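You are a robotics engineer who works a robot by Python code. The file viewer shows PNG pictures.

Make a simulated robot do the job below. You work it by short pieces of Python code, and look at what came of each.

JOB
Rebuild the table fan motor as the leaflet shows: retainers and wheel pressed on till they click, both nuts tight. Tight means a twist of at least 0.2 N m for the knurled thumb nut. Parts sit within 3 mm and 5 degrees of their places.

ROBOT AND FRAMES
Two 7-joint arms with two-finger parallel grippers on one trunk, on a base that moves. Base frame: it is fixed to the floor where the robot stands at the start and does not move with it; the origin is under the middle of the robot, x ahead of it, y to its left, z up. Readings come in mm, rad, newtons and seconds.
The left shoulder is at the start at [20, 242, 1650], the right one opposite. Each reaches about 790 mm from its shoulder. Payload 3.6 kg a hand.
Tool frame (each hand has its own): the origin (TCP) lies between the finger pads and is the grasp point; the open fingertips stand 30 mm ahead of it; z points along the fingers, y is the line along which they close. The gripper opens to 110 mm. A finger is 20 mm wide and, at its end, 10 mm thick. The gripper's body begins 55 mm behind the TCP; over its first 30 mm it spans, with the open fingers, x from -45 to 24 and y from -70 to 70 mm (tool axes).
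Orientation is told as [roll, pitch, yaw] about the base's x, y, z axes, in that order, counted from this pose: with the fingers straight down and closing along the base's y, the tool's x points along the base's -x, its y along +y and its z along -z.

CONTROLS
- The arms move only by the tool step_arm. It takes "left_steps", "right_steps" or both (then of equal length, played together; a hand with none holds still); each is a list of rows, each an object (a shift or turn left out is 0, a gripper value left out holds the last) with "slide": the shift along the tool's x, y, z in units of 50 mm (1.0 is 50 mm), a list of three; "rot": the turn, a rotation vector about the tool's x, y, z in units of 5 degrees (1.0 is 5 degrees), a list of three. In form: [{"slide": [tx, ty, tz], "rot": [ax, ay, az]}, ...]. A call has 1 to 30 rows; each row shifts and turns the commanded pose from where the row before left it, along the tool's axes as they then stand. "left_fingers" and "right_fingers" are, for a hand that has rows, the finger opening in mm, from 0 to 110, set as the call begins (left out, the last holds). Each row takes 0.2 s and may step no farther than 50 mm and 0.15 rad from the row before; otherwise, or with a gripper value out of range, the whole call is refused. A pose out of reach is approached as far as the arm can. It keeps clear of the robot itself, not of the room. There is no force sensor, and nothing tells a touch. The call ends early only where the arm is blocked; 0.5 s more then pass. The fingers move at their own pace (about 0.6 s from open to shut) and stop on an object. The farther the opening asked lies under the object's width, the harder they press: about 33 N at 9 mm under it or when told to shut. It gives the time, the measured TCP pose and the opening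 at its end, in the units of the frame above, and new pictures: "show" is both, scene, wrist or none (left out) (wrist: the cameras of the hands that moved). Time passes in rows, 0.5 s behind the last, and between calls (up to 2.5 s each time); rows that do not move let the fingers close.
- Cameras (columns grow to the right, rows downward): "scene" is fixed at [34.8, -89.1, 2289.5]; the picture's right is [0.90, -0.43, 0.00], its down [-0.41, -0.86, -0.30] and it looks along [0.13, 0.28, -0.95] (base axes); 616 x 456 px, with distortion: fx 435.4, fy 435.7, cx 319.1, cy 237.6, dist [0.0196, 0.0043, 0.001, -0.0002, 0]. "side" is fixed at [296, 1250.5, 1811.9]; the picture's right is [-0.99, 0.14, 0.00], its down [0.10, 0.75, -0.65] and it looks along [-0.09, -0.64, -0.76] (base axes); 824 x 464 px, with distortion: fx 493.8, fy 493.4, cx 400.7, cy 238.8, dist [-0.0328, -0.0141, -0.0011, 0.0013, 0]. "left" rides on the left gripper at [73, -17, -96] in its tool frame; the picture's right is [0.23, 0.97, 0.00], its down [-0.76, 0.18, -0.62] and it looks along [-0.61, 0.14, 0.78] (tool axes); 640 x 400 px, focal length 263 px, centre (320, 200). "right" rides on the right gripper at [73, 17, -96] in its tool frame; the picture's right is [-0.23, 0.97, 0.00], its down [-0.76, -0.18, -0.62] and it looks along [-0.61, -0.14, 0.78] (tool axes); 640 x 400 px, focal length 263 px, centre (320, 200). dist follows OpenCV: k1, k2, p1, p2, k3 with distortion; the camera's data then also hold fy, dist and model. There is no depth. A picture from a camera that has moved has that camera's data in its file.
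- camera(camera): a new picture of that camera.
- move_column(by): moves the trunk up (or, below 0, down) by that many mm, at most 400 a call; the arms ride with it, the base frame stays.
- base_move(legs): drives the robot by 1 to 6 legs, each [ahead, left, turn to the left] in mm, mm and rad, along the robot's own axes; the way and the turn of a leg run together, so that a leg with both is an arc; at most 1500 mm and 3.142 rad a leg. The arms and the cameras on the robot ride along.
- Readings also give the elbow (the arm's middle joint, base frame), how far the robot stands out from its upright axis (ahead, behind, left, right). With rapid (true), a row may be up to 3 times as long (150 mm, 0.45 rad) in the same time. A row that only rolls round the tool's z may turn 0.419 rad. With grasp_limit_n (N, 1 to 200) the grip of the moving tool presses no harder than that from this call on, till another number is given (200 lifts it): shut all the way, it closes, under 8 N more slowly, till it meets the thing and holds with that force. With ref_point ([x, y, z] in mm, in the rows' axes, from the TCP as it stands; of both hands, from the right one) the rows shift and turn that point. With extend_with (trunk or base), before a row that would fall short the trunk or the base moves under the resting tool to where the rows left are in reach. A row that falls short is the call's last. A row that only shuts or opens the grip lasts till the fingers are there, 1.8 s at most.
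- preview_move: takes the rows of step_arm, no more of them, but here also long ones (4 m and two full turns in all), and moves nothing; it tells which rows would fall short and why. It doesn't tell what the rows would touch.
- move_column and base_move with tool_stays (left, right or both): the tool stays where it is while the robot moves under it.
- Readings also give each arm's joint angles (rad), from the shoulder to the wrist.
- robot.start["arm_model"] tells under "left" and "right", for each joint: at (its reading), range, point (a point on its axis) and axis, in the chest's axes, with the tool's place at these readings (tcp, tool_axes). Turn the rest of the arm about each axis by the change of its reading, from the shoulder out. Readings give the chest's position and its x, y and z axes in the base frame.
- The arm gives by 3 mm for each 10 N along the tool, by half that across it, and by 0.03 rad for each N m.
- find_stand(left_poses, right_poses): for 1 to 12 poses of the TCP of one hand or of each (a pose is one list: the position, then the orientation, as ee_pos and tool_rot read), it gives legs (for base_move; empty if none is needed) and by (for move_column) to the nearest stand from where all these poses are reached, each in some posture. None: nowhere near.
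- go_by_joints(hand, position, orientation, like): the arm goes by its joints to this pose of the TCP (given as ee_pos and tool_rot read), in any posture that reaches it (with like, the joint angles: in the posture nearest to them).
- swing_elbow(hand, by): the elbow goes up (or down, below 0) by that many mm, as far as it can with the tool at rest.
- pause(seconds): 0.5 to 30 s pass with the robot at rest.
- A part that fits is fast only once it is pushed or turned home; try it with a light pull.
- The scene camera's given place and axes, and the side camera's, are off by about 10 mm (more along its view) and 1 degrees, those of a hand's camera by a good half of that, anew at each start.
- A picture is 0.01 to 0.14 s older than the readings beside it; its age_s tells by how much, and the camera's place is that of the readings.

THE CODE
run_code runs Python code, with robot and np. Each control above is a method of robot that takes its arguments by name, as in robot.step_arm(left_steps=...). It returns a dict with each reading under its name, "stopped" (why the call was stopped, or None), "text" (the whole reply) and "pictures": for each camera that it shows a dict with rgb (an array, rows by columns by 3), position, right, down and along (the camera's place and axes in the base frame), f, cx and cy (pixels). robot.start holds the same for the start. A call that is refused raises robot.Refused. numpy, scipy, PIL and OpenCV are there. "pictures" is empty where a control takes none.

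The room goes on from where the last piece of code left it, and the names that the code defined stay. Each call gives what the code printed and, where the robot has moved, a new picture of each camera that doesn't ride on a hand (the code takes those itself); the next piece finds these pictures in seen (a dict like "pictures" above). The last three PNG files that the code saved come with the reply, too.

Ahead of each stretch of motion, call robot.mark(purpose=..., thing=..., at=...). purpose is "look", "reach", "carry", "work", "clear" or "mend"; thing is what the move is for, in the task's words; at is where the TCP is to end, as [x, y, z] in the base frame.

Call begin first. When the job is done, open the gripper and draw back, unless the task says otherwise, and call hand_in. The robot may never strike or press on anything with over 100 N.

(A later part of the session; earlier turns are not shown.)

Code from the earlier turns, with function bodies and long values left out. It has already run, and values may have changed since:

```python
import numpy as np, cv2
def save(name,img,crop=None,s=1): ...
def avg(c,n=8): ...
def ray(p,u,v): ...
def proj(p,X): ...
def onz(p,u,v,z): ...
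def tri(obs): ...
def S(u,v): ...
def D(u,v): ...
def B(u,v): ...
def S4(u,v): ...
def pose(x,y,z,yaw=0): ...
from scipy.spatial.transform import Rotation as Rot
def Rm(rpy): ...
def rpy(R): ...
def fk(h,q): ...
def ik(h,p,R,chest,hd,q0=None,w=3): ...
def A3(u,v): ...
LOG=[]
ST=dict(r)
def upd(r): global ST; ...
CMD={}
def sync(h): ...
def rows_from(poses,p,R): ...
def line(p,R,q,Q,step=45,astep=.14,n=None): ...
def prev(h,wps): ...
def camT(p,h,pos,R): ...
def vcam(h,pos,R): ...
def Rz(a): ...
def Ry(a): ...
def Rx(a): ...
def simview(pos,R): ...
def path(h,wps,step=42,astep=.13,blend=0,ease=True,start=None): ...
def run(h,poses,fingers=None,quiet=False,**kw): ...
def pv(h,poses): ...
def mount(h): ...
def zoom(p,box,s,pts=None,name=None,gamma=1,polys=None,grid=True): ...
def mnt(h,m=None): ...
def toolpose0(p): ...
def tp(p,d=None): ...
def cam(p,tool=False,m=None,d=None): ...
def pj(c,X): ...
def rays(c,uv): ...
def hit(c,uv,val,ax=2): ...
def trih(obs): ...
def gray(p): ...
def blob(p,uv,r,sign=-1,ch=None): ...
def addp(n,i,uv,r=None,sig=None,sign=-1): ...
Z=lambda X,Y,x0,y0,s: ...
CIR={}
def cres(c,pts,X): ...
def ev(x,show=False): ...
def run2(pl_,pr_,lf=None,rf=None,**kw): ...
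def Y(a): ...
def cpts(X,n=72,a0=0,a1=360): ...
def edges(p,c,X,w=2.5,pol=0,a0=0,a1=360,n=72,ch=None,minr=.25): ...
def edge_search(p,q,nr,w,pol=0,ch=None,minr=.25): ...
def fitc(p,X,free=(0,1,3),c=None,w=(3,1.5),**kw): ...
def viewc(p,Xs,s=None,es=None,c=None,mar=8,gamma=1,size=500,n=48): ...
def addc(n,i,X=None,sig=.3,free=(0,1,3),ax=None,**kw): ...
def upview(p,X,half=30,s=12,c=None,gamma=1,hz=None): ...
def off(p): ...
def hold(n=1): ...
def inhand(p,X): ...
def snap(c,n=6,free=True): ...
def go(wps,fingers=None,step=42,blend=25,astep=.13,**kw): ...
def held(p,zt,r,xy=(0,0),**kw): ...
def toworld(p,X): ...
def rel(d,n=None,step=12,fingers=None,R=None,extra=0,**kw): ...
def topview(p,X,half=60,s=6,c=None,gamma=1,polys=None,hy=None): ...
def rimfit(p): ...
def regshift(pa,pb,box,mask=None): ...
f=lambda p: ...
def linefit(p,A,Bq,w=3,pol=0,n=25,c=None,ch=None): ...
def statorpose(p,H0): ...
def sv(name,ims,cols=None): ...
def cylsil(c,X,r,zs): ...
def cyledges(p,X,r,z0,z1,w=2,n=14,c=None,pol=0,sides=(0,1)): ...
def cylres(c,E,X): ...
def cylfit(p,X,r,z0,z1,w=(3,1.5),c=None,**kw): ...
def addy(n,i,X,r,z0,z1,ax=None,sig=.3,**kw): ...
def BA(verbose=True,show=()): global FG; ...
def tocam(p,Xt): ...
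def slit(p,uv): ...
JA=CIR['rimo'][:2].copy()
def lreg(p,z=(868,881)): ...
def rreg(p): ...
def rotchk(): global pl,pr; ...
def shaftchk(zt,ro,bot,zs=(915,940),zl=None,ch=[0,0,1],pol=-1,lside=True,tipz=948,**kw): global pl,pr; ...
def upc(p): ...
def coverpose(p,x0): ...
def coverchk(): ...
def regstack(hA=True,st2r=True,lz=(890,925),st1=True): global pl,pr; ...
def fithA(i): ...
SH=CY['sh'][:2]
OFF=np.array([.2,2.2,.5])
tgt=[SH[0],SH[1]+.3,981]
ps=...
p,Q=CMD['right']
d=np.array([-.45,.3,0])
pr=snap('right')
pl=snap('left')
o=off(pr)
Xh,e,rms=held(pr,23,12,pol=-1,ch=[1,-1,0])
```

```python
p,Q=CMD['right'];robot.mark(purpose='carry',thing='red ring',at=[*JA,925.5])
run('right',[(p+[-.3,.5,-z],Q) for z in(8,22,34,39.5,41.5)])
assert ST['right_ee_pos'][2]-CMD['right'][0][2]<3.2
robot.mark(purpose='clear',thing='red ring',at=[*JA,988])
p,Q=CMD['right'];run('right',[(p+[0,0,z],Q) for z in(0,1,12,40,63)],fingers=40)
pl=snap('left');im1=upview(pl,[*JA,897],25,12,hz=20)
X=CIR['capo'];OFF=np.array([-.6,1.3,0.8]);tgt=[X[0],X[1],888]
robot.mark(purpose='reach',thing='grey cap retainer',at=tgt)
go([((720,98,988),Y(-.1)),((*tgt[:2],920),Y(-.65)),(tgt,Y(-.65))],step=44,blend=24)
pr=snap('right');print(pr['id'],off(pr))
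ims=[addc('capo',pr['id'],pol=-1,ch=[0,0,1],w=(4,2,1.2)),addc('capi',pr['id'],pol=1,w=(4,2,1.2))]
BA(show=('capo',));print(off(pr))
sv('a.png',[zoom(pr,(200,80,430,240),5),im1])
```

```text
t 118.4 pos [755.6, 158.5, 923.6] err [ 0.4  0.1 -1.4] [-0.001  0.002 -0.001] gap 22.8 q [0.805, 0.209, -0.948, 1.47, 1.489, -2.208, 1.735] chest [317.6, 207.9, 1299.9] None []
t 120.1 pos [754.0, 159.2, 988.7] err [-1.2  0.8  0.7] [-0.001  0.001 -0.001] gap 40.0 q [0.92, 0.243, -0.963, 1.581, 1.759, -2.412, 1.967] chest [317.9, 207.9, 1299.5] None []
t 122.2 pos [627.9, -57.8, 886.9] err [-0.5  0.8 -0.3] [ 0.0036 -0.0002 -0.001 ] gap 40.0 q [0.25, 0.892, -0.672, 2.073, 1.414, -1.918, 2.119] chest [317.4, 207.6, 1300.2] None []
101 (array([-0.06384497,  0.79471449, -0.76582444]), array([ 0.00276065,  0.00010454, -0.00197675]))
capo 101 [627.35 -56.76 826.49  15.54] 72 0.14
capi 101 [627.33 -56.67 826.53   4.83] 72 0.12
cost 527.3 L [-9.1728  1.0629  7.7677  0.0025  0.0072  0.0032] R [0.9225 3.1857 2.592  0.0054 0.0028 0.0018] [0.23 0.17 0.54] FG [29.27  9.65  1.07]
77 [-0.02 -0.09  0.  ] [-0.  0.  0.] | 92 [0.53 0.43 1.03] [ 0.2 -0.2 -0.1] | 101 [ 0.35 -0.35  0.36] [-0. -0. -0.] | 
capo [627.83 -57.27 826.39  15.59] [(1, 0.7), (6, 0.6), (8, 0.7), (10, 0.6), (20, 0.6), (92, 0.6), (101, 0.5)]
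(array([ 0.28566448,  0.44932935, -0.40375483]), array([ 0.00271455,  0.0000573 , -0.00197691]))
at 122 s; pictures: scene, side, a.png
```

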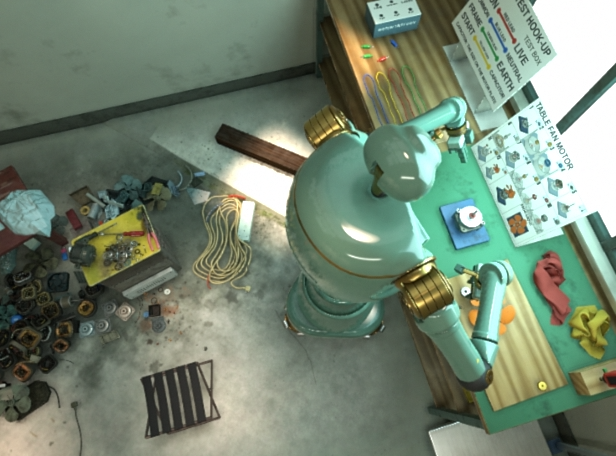

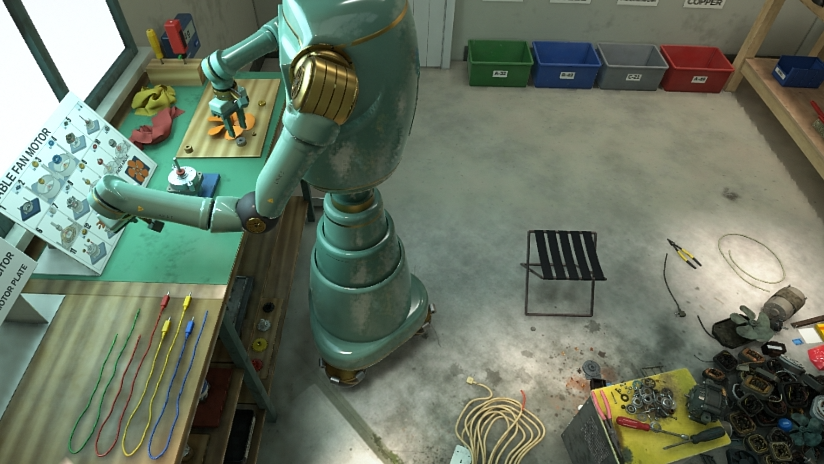

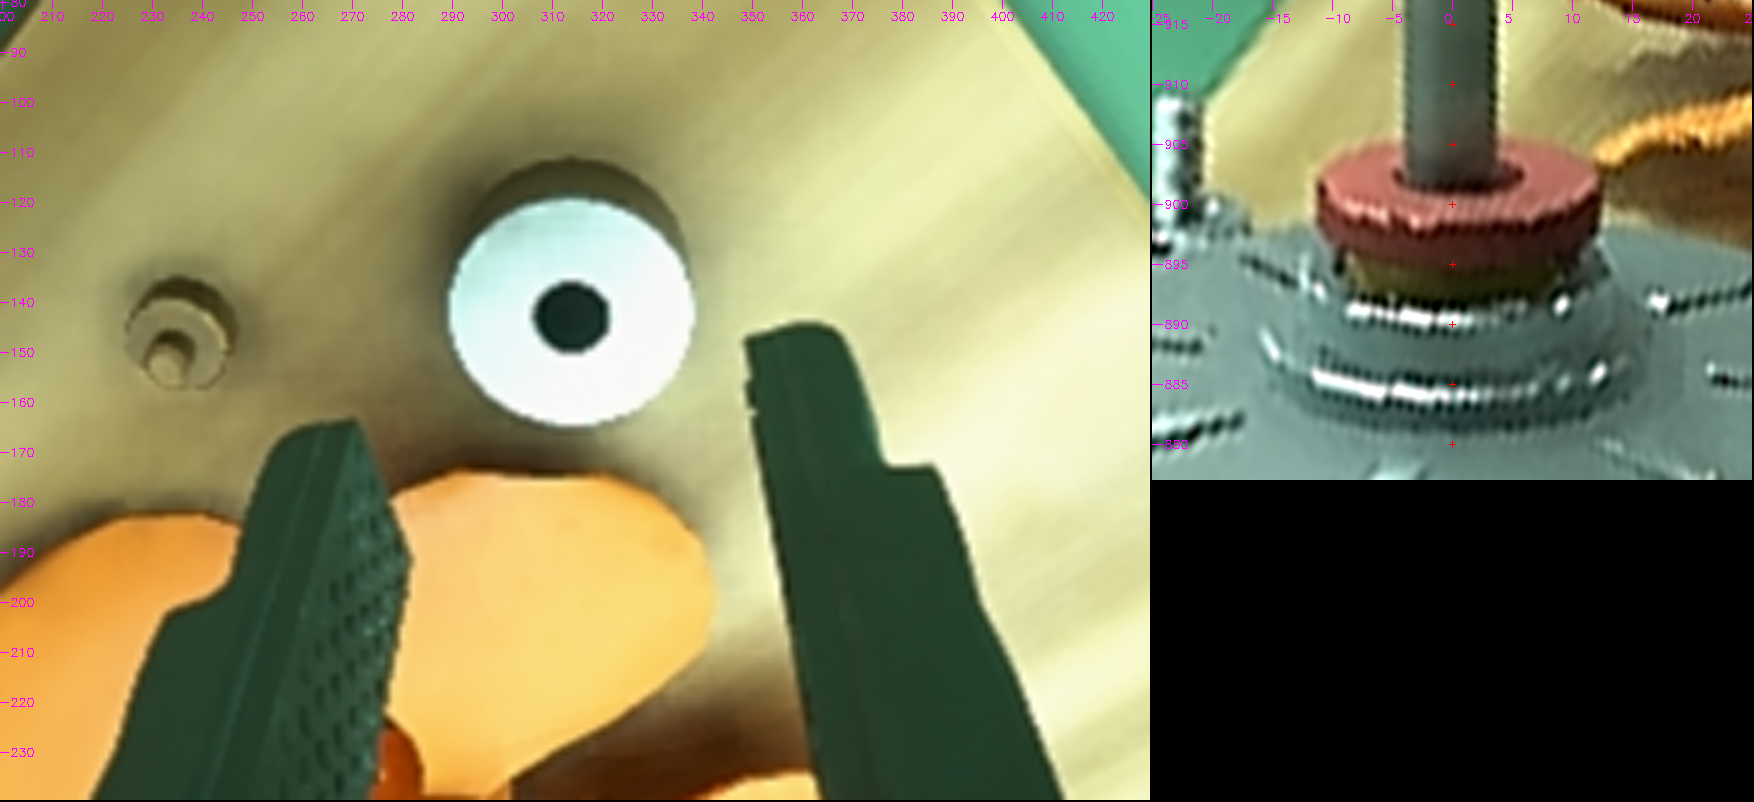

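```python
X=CIR['capo'];OFF=np.array([-.3,.7,0.]);g=[X[0],X[1],844.8]
robot.mark(purpose='reach',thing='grey cap retainer',at=g)
go([(g,Rot.from_rotvec([-.004,-.001,0]).as_matrix()@Y(-.65))],step=20)
pr=snap('right');Xf,e,rms=fitc(pr,X,pol=-1,ch=[0,0,1]);ih=inhand(pr,Xf);print(Xf,ih,off(pr))
assert abs(ih[1])<1.8 and abs(ih[0])<2.5
run('right',hold(2),fingers=0,grasp_limit_n=200)
assert 27<ST['right_finger_gap']<32
pr=snap('right');Xh,e,rms=held(pr,18.4,4.85,pol=1);print(Xh,rms)
p,Q=CMD['right'];OFF=np.array([.9,1.8,.4]);tgt=[SH[0]-Xh[0],SH[1]+.4-Xh[1],985]
robot.mark(purpose='carry',thing='grey cap retainer',at=tgt)
go([((p[0]+.9,p[1]+1.8,900),Y(-.65)),((738,90,997),Y(-.05)),((*tgt[:2],997),Y(0)),(tgt,Y(0))],step=40,blend=20)
shaftchk(18.4,4.85,33,zs=(912,919),ch=None,pol=1,lside=False)
print('left cam: cap',cylfit(pl,JA,15.5,tp(pr)[0][2]-30,tp(pr)[0][2]-21)[0])
```

```text
t 123.5 pos [628.2, -56.8, 845.8] err [0.1 1.2 1. ] [ 0.006  0.002 -0.001] gap 40.0 q [0.206, 0.829, -0.691, 1.957, 1.276, -1.799, 2.007] chest [317.6, 207.7, 1300.2] None []
[628.76622591 -58.67972649 826.3917908   15.84138748] [-1.0223314  -0.67767611 19.21235566] (array([0.24570098, 0.43011235, 0.80532032]), array([ 0.00480703,  0.00161687, -0.00178662]))
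t 124.2 pos [628.5, -56.9, 846.3] err [0.4 1.1 1.5] [ 0.006  0.002 -0.001] gap 30.8 q [0.208, 0.831, -0.691, 1.957, 1.279, -1.801, 2.009] chest [317.6, 207.7, 1300.2] None []
[  0.14758884  -0.15713594 -18.4          4.95899301] 0.09791070908242024
t 126.5 pos [756.3, 159.7, 985.2] err [0.8 1.7 0.6] [0.006 0.002 0.001] gap 30.8 q [0.908, 0.237, -0.951, 1.571, 1.738, -2.402, 1.943] chest [318.7, 207.5, 1300.5] None []
104 [756.7 159.5 984.9] (array([1.14015746, 1.49059227, 0.31460959]), array([0.00572951, 0.00154676, 0.00091451]))
held [  0.16  -0.14 -18.4    5.12] 0.14 bottom [  0.32  -0.39 951.91] | right cam: part -0.3 shaft [0.35 5.15] [0.5  3.69] n [0.25 0.97]
left cam: shaft [0.27 3.88] [0.47 4.02]
left cam: finger [ 0.34 10.57]
left cam: cap [ 0.39754316 15.7888809 ]
at 127 s; pictures: scene, side, a.png
```

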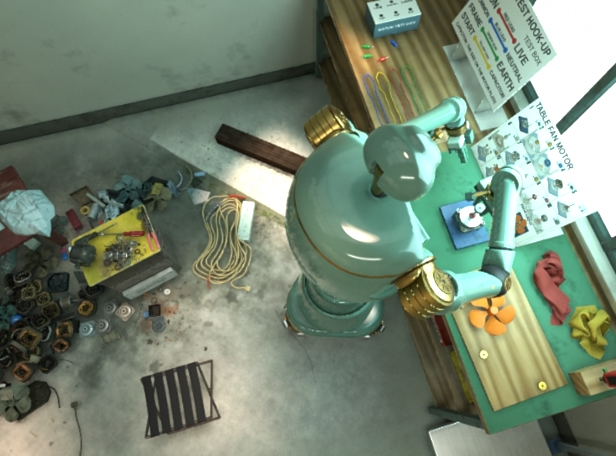

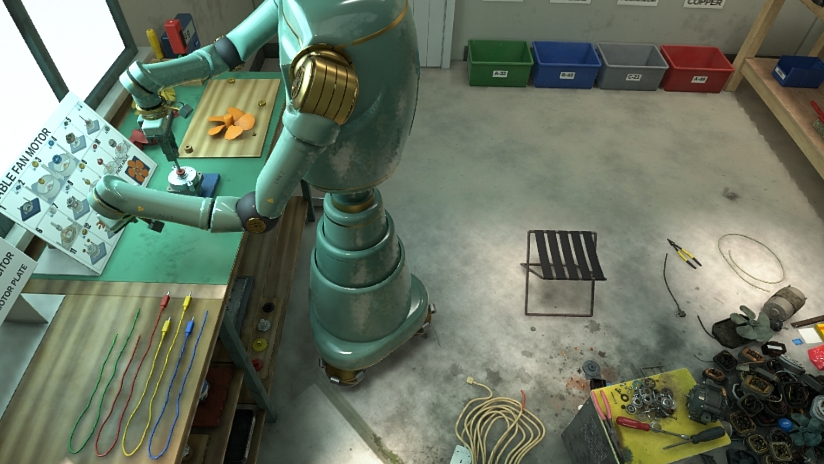

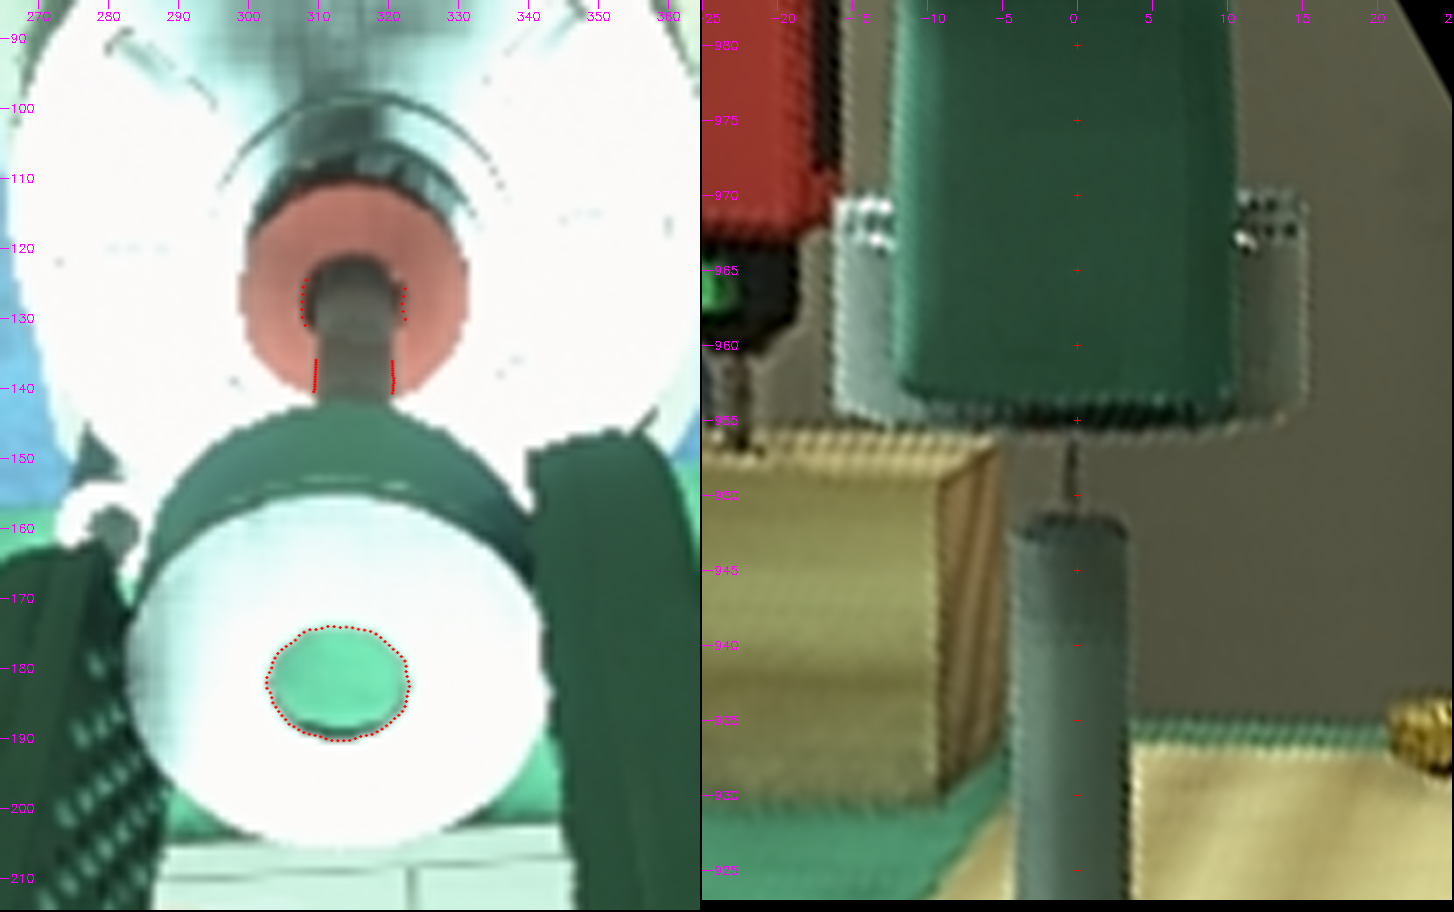

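```python
p,Q=CMD['right'];d=np.array([.2,.3,0])
run('right',[(p+d+[0,0,-z],Q) for z in(5,12,16)])
pr=snap('right');pl=snap('left');q=tp(pr)[0];print(q,off(pr))
Xh,e,rms=held(pr,18,15.5,pol=-1,free=(0,1,3));W=toworld(pr,Xh)
Xr,e2,rms=fitc(pr,[*JA,901.7,12],pol=-1,ch=[1,-1,0],a0=110,a1=230,free=(0,1));print('cap',W,'red ring in this picture',Xr)
Xr0=fitc(LOG[104],[*JA,901.7,12],pol=-1,ch=[1,-1,0],a0=110,a1=230,free=(0,1))[0];print('before',Xr0,toworld(LOG[104],held(LOG[104],18,15.5,pol=-1)[0]))
print('left: cap',cylfit(pl,JA,15.7,q[2]-29,q[2]-20)[0],'shaft',cylfit(pl,JA,3.9,912,932)[0])
sv('a.png',[zoom(pr,(265,100,365,215),7,polys=[e,e2]),upview(pl,[*JA,945],25,15,hz=27)])
```

```text
t 127.8 pos [756.1, 159.5, 968.1] err [ 0.4  1.2 -0.5] [ 0.006  0.002 -0.001] gap 30.8 q [0.871, 0.227, -0.942, 1.548, 1.662, -2.354, 1.885] chest [318.9, 207.7, 1300.6] None []
[756.51944289 159.68713963 968.32696819] (array([ 0.80501642,  1.38495673, -0.27303181]), array([ 0.00544211,  0.00212186, -0.00184178]))
cap [756.42243417 159.72009609 950.32704589] red ring in this picture [755.85759231 159.78813712 901.7         12.        ]
before [754.66104737 160.8101882  901.7         12.        ] [756.60344183 159.54175697 966.91465246]
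left: cap [ 0.10813764 15.61777321] shaft [0.33834192 3.87774683]
at 128 s; pictures: scene, side, a.png
```

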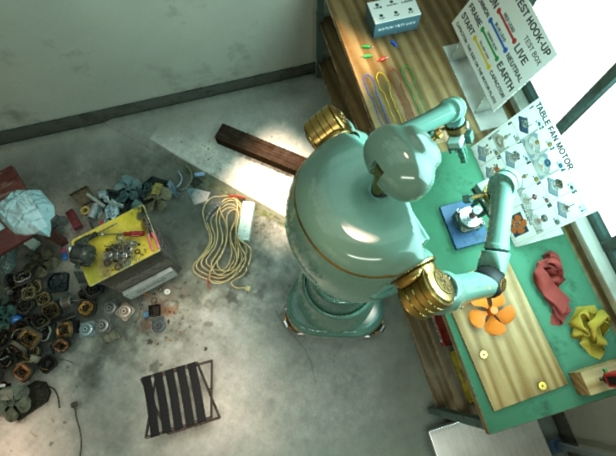

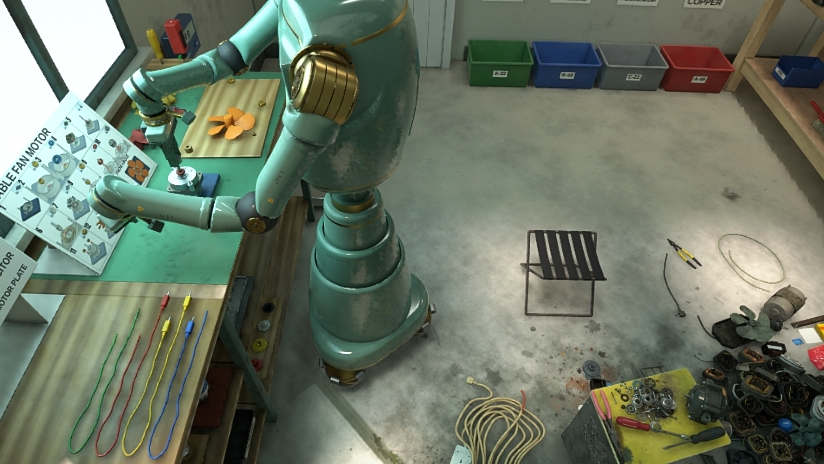

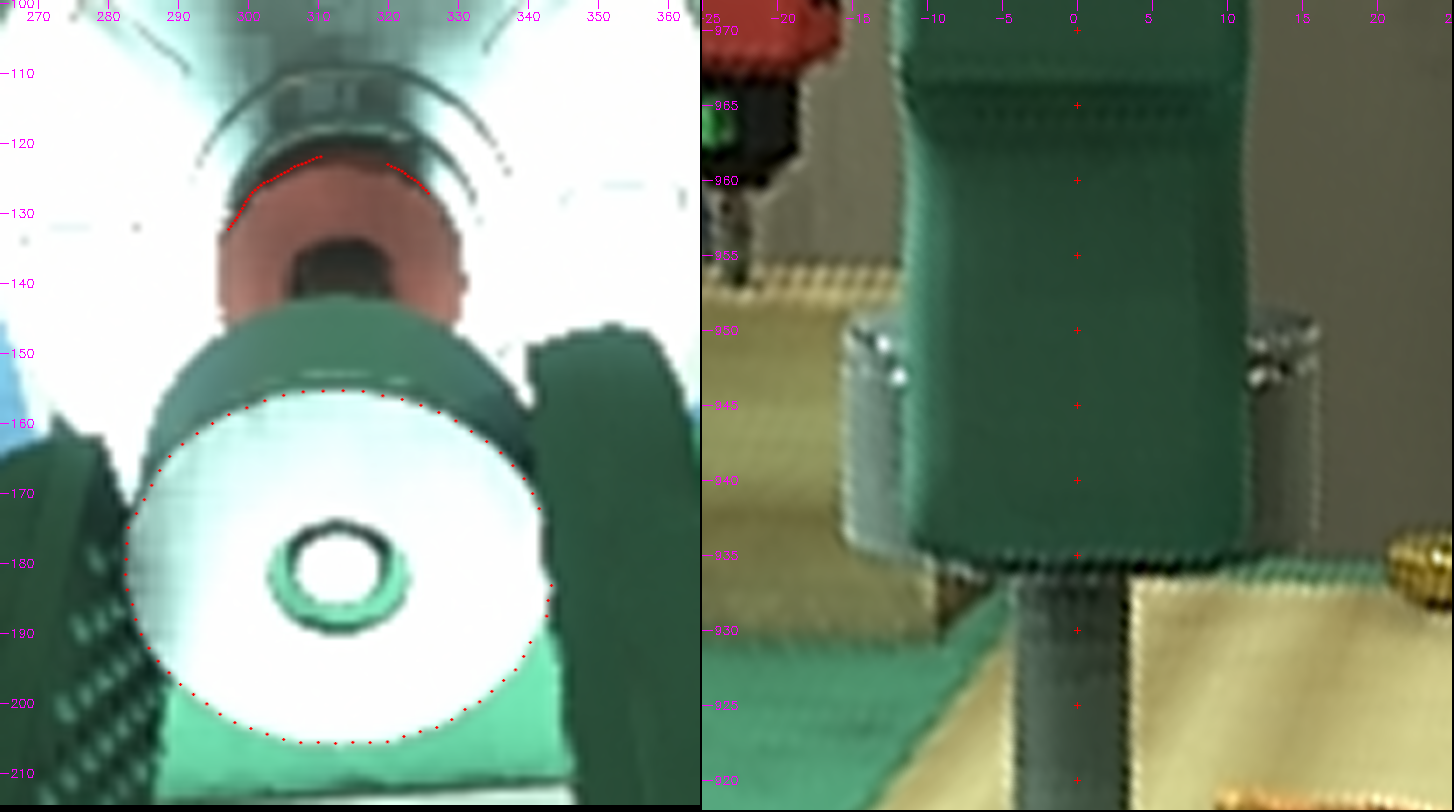

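```python
p,Q=CMD['right'];Q2=Rot.from_rotvec([-.003,-.001,0]).as_matrix()@Q;robot.mark(purpose='carry',thing='grey cap retainer',at=[*JA,937])
run('right',[(p+[.1,.1,-z],Q2) for z in(3,10,21,28,31)])
pr=snap('right');pl=snap('left');q=tp(pr)[0];print(q,off(pr))
Xh,e,rms=held(pr,18.4,15.5,pol=-1,free=(0,1,3));W=toworld(pr,Xh)
Xv,e2,rms=fitc(pr,[*JA,886.5,38],free=(0,1));print('cap',Xh,W,'cover',Xv)
print('left: cap',cylfit(pl,JA,15.7,q[2]-29,q[2]-20)[0],'cover',cylfit(pl,JA,38,870,882,sides=(0,))[0])
sv('a.png',[zoom(pr,(235,85,395,235),5,polys=[e,e2]),upview(pl,[*JA,905],25,15,hz=25)])
```

```text
t 129.3 pos [755.5, 158.9, 937.2] err [-0.3  0.5 -0.4] [ 0.002  0.006 -0.002] gap 30.8 q [0.812, 0.202, -0.922, 1.492, 1.536, -2.283, 1.782] chest [318.5, 207.3, 1300.1] None []
[755.79356915 159.45011575 937.94517602] (array([-0.02085733,  1.04793285,  0.34517602]), array([ 0.00191937,  0.00645253, -0.00229609]))
cap [  0.1853967   -0.1336374  -18.4         15.60777769] [755.8782454  159.29626455 919.54459476] cover [755.66478601 160.18386972 886.5         38.        ]
left: cap [-0.39522182 15.62412776] cover [-0.39020912 38.00000148]
at 129 s; pictures: scene, side, a.png
```

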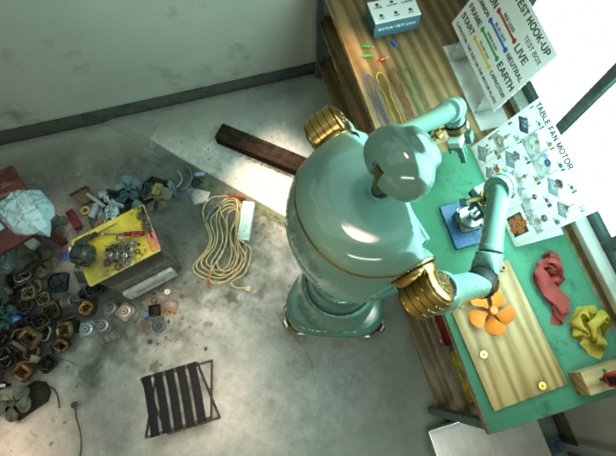

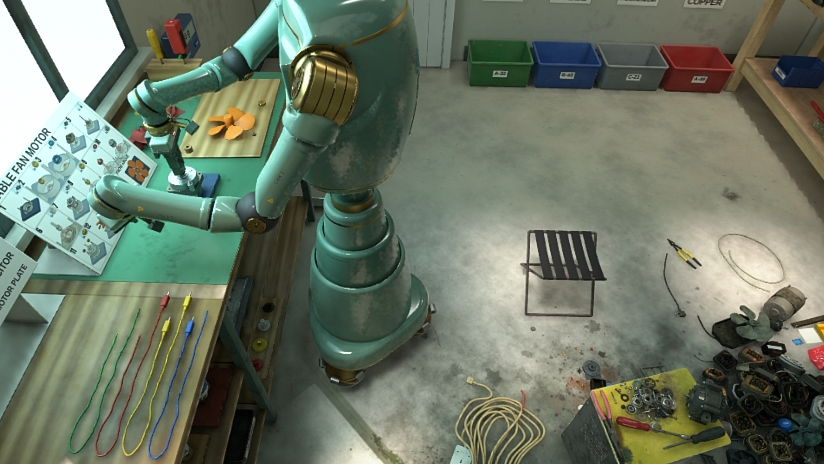

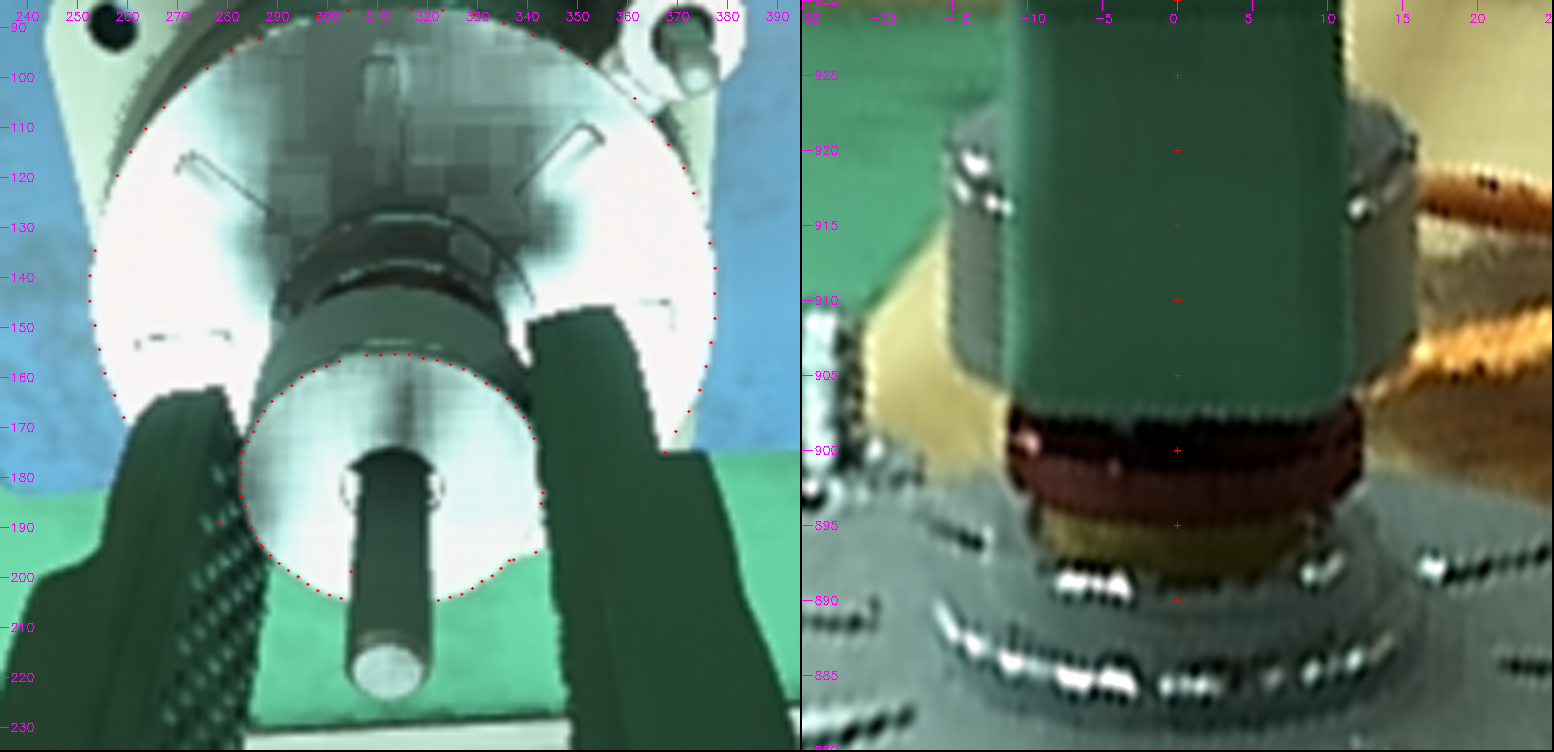

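```python
robot.mark(purpose='work',thing='grey cap retainer',at=[*JA,922.5])
p,Q=CMD['right'];run('right',[(p+[0,.65,-z],Q) for z in(1.5,4.5,8,11,14,17,20,22.5,22.5)])
pr=snap('right');pl=snap('left');q=tp(pr)[0];print(q,off(pr))
Xh,e,rms=held(pr,18.4,15.5,pol=-1,free=(0,1,3));W=toworld(pr,Xh);print(Xh,W)
sv('a.png',[zoom(pr,(235,85,395,235),5,polys=[e]),upview(pl,[*JA,900],25,15,hz=25)])
```

```text
t 131.3 pos [755.9, 159.7, 923.0] err [0.1 0.6 7.9] [ 0.001  0.002 -0.002] gap 30.8 q [0.789, 0.19, -0.923, 1.452, 1.463, -2.215, 1.717] chest [317.3, 207.5, 1298.7] None []
[756.40088084 159.83115349 923.21621113] (array([0.58645437, 0.77897058, 8.11621113]), array([ 0.0009108 ,  0.0001644 , -0.00256205]))
[  0.53696797  -0.3360727  -18.4         15.73911825] [756.95224045 159.45522289 904.81740795]
at 131 s; pictures: scene, side, a.png
```

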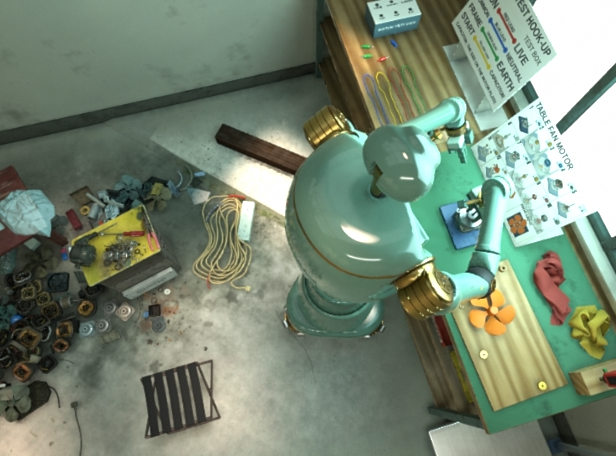

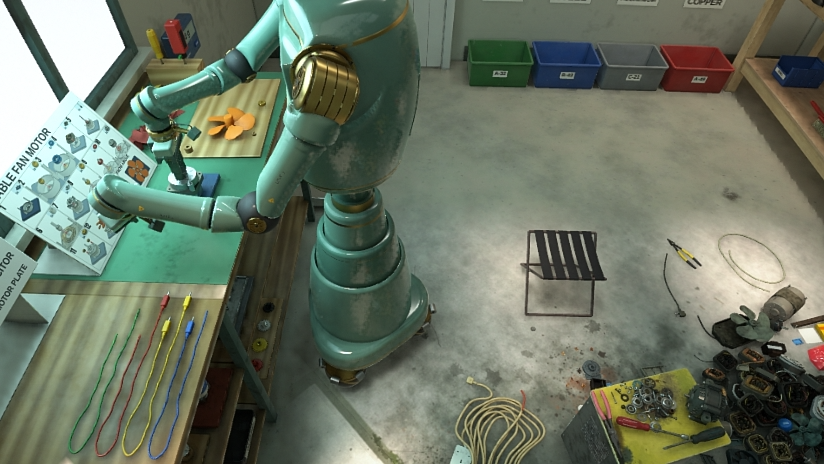

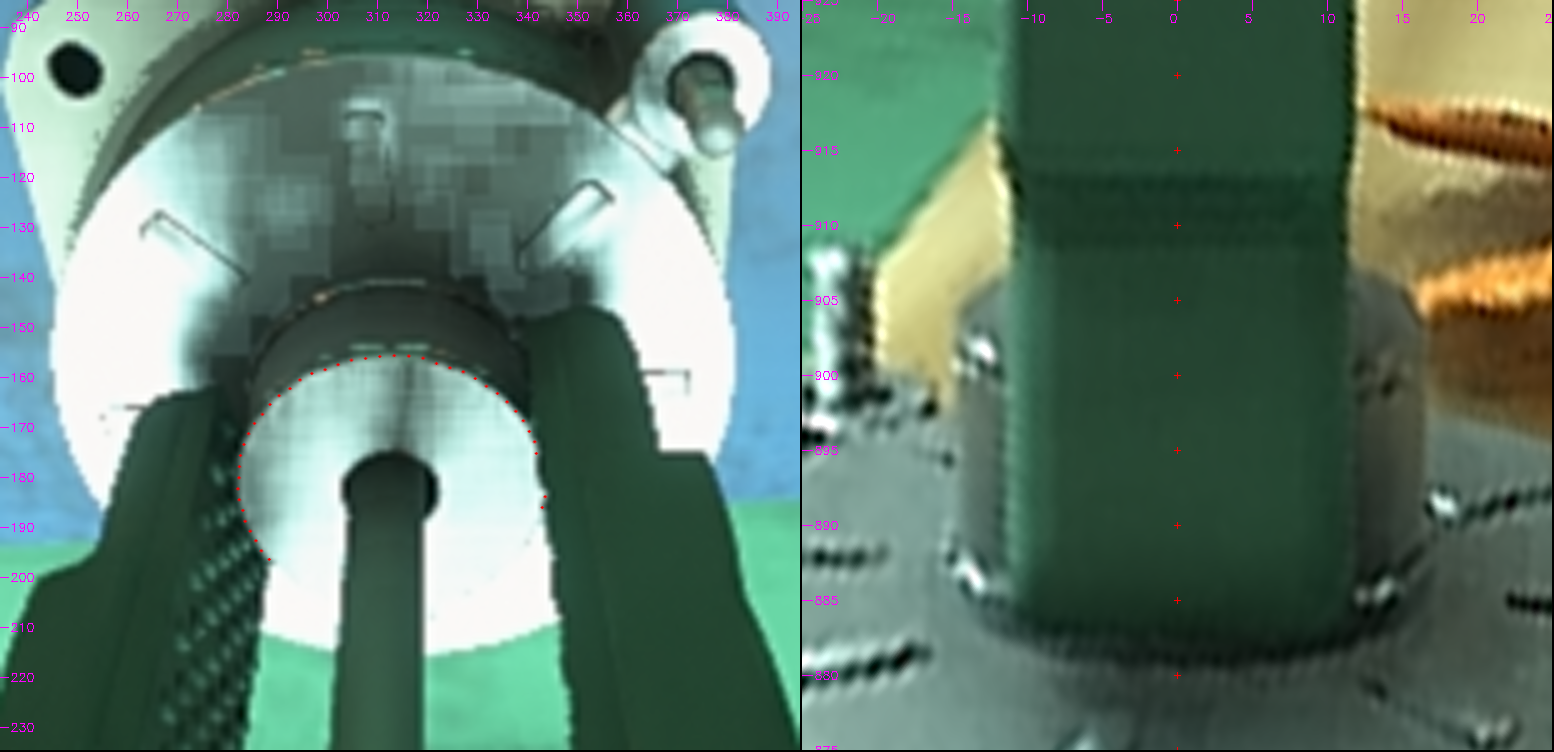

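```python
pa,pb=pr,pl
p,Q=CMD['right'];run('right',[(p+[0,0,z],Q) for z in(4,8,10.3,10.3)])
pr=snap('right');pl=snap('left');print(tp(pr)[0],off(pr))
print('cover in right cam',regshift(pa,pr,(258,100,362,140)),'cap',regshift(pa,pr,(285,150,338,200)),'stator hole',regshift(pa,pr,(238,85,260,110)))
sv('a.png',[upview(pb,[*JA,880],50,8,hz=40),upview(pl,[*JA,880],50,8,hz=40)])
```

```text
t 132.2 pos [756.4, 161.3, 925.2] err [ 0.6  2.2 -0.2] [ 0.001  0.004 -0.   ] gap 30.8 q [0.794, 0.194, -0.925, 1.464, 1.482, -2.232, 1.737] chest [319.1, 207.6, 1299.2] None []
[757.02243756 161.02005132 925.46125351] (array([1.20801108, 1.96786841, 0.06125351]), array([ 0.00089707,  0.00260404, -0.00101647]))
cover in right cam (array([ 0.01, -0.05], dtype=float32), 0.98) cap (array([0.04, 0.07], dtype=float32), 1.0) stator hole (array([ 0.44, -1.19], dtype=float32), 0.99)
at 132 s; pictures: scene, side, a.png
```

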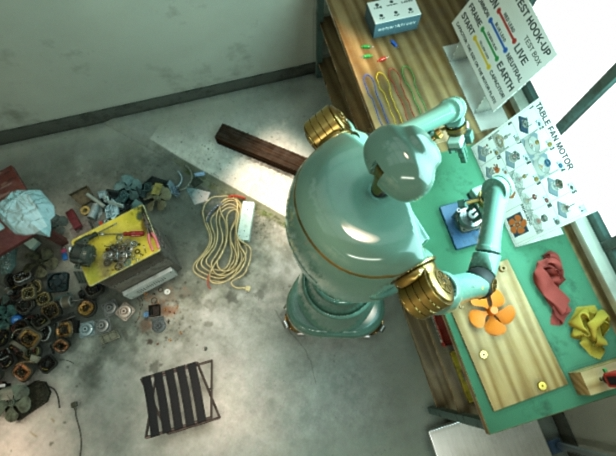

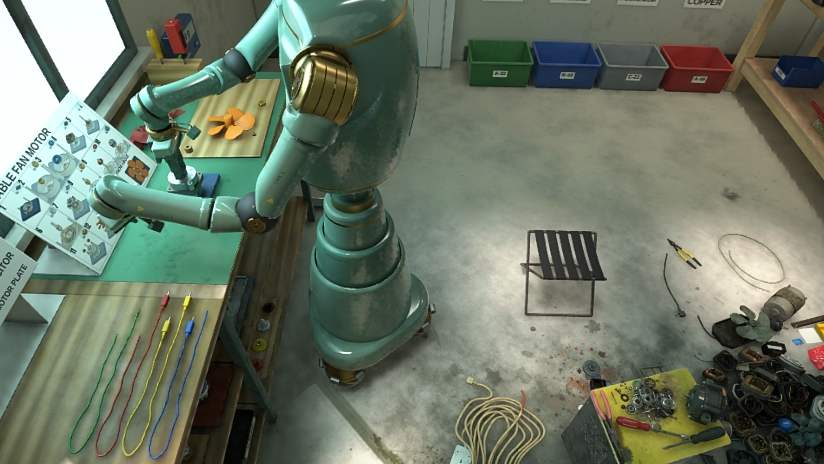

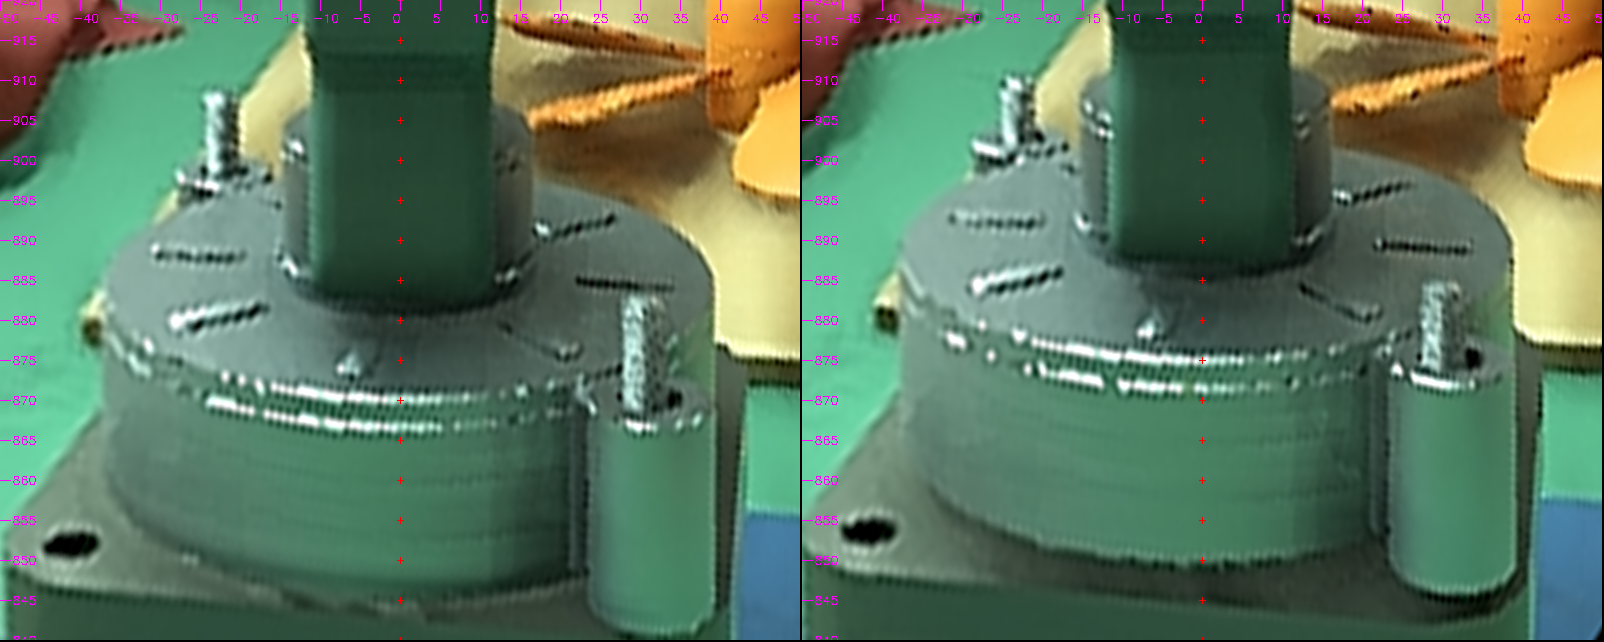

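```python
p,Q=CMD['right'];run('right',[(p+[0,0,-z],Q) for z in(2,4,4)])
robot.mark(purpose='clear',thing='grey cap retainer',at=[*JA,988])
p,Q=CMD['right'];run('right',[(p+[0,0,z],Q) for z in(1,2,14,42,67)],fingers=38)
pl=snap('left');im1=upview(pl,[*JA,885],50,8,hz=40)
X=CIR['n1i'];OFF=np.array([-.8,1.3,0.5]);tgt=[X[0],X[1],888]
robot.mark(purpose='reach',thing='first thumb nut',at=tgt)
go([((725,90,988),Y(.25)),((*tgt[:2],918),Y(1.57)),(tgt,Y(1.57))],step=44,blend=22,astep=.145)
pr=snap('right');print(pr['id'],off(pr))
sv('a.png',[zoom(pr,(260,90,370,190),8),im1])
```

```text
t 133.0 pos [755.6, 159.5, 922.9] err [-0.2  0.4  1.5] [ 0.001  0.004 -0.   ] gap 30.8 q [0.791, 0.192, -0.925, 1.456, 1.468, -2.217, 1.721] chest [318.9, 207.5, 1299.3] None []
t 134.5 pos [756.9, 159.2, 989.7] err [1.1 0.1 1.3] [ 0.001  0.004 -0.   ] gap 38.0 q [0.923, 0.239, -0.962, 1.574, 1.763, -2.416, 1.967] chest [319.2, 207.6, 1299.2] None []
t 137.5 pos [573.3, -261.0, 888.2] err [-0.9  1.7  0.7] [ 0.004  0.003 -0.002] gap 38.0 q [-0.515, 0.97, 0.269, 1.939, 1.487, -1.705, -0.84] chest [318.5, 208.6, 1299.0] None []
115 (array([-1.03476645,  2.07231717,  1.37359709]), array([ 0.00483842,  0.00349996, -0.00280321]))
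at 137 s; pictures: scene, side, a.png
```

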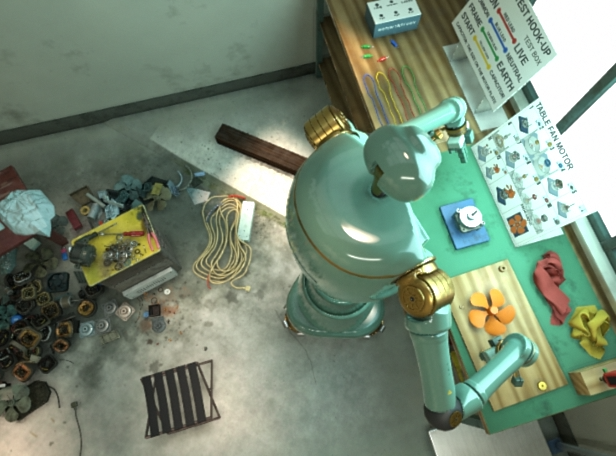

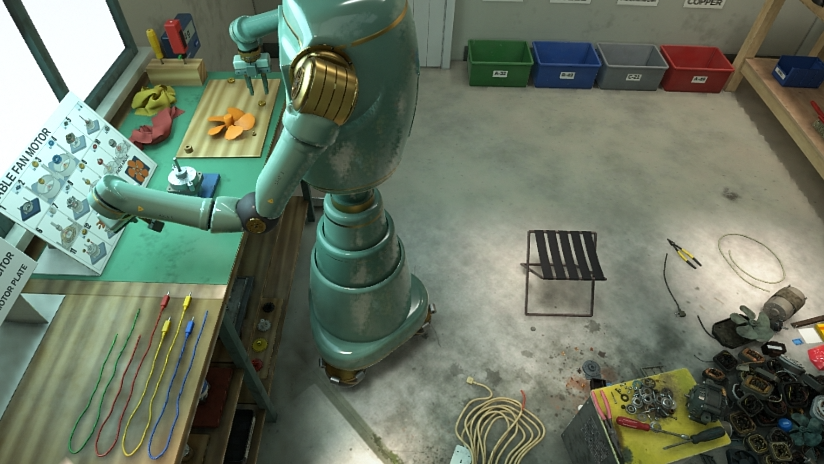

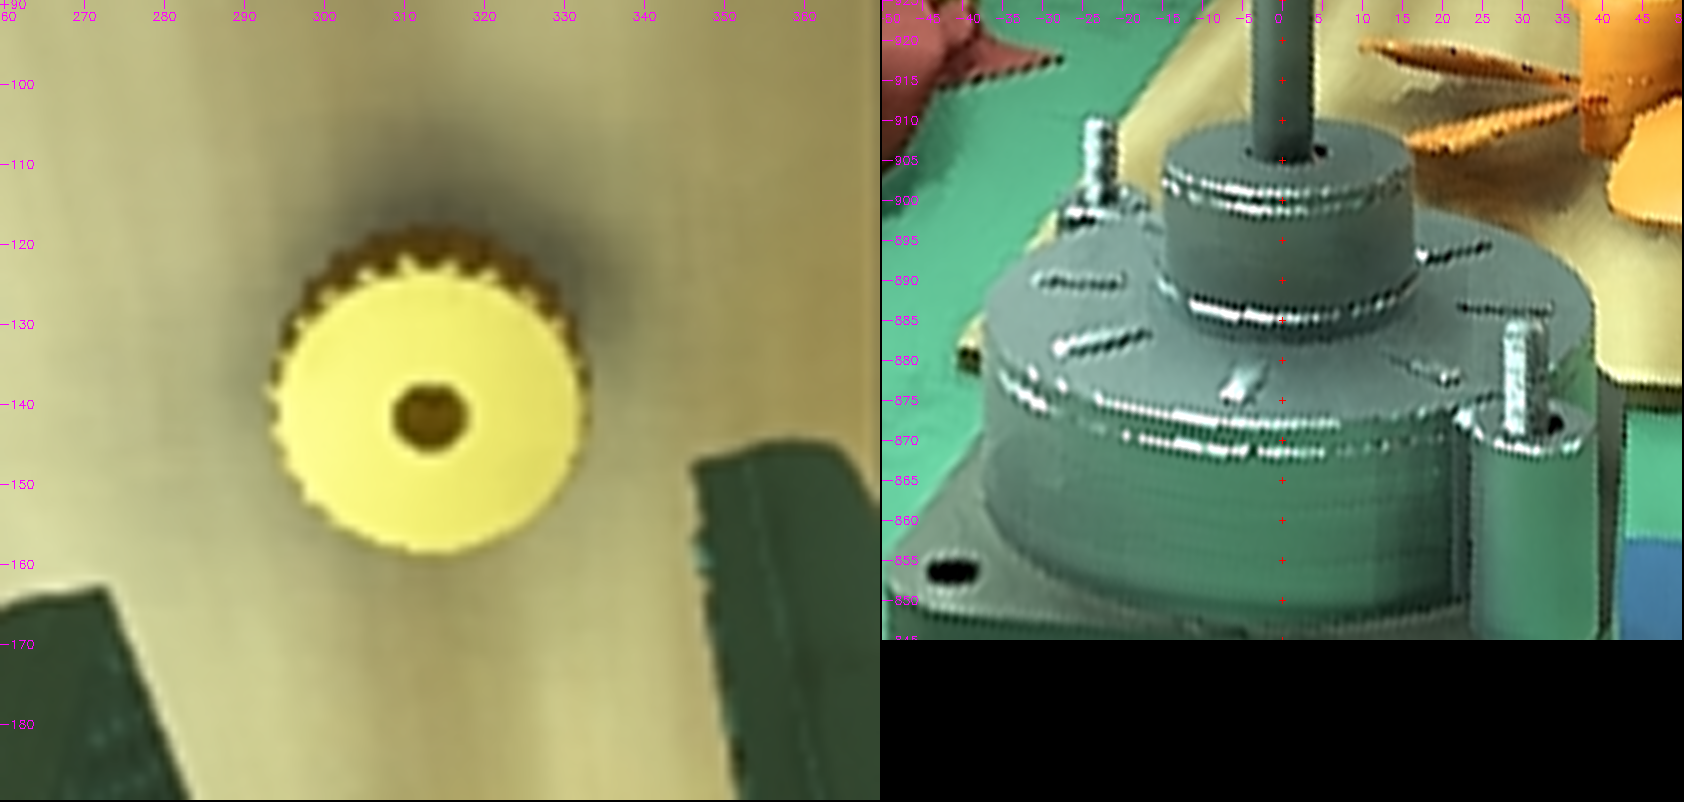

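```python
uv=blob(pr,(313,141.5),8);X1=hit(cam(pr),uv,CIR['n1i'][2])[0];addc('n1i',pr['id'],[*X1,3],pol=1);BA(show=('n1i',));X=CIR['n1i'];print(off(pr))
print('outer',fitc(pr,[*X[:3],12.8],pol=-1,free=(3,))[0],'knurl bottom',fitc(pr,[*X[:2],817,13],pol=1,free=(2,),a0=250,a1=320)[0])
OFF=off(pr)[0]*.6+np.array([-.8,1.3,.3])*.4;g=[X[0],X[1],845.6]
robot.mark(purpose='reach',thing='first thumb nut',at=g)
go([(g,Rot.from_rotvec([-.004,-.004,0]).as_matrix()@Y(1.57))],step=20)
pr=snap('right');uv=blob(pr,pj(cam(pr),X[:3])[0],10);X1=hit(cam(pr),uv,X[2])[0];Xf,e,rms=fitc(pr,[*X1,3],pol=1);ih=inhand(pr,Xf);print(Xf,ih,off(pr))
sv('a.png',[zoom(pr,(260,120,370,220),7,polys=[e]),upview(pr,[X[0],X[1],820],20,14)])
```

```text
n1i 115 [ 573.35 -261.17  825.6     2.98] 72 0.1
cost 529.1 L [-9.1675  1.065   7.7665  0.0025  0.0071  0.0032] R [0.9278 3.1893 2.5839 0.0054 0.0027 0.0018] [0.23 0.17 0.54] FG [29.28  9.65  1.08]
92 [0.53 0.43 1.04] [ 0.2 -0.2 -0.1] | 101 [ 0.35 -0.35  0.37] [-0. -0. -0.] | 115 [ 0.04 -0.08 -0.11] [-0. -0.  0.] | 
n1i [ 573.37 -261.36  825.69    2.92] [(6, 0.9), (20, 0.6), (56, 0.5), (115, 0.5)]
(array([-0.9937325 ,  1.99064443,  1.26585937]), array([ 0.00482007,  0.00349685, -0.00280319]))
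outer [ 573.36505232 -261.36463203  825.68984501   12.18311188] knurl bottom [ 573.36505232 -261.36463203  818.50815238   13.        ]
t 138.7 pos [573.0, -261.5, 846.0] err [-1.3  1.6  1.3] [ 0.006  0.003 -0.004] gap 38.0 q [-0.438, 0.895, 0.161, 1.829, 1.361, -1.614, -0.932] chest [318.5, 208.6, 1299.0] None []
[ 573.87599816 -261.92077993  825.68984501    3.01442288] [ 0.66333022 -0.73943019 19.88900836] (array([-1.17953612,  1.77674905,  0.8584886 ]), array([ 0.00643904,  0.00208973, -0.00388676]))
at 139 s; pictures: scene, side, a.png
```

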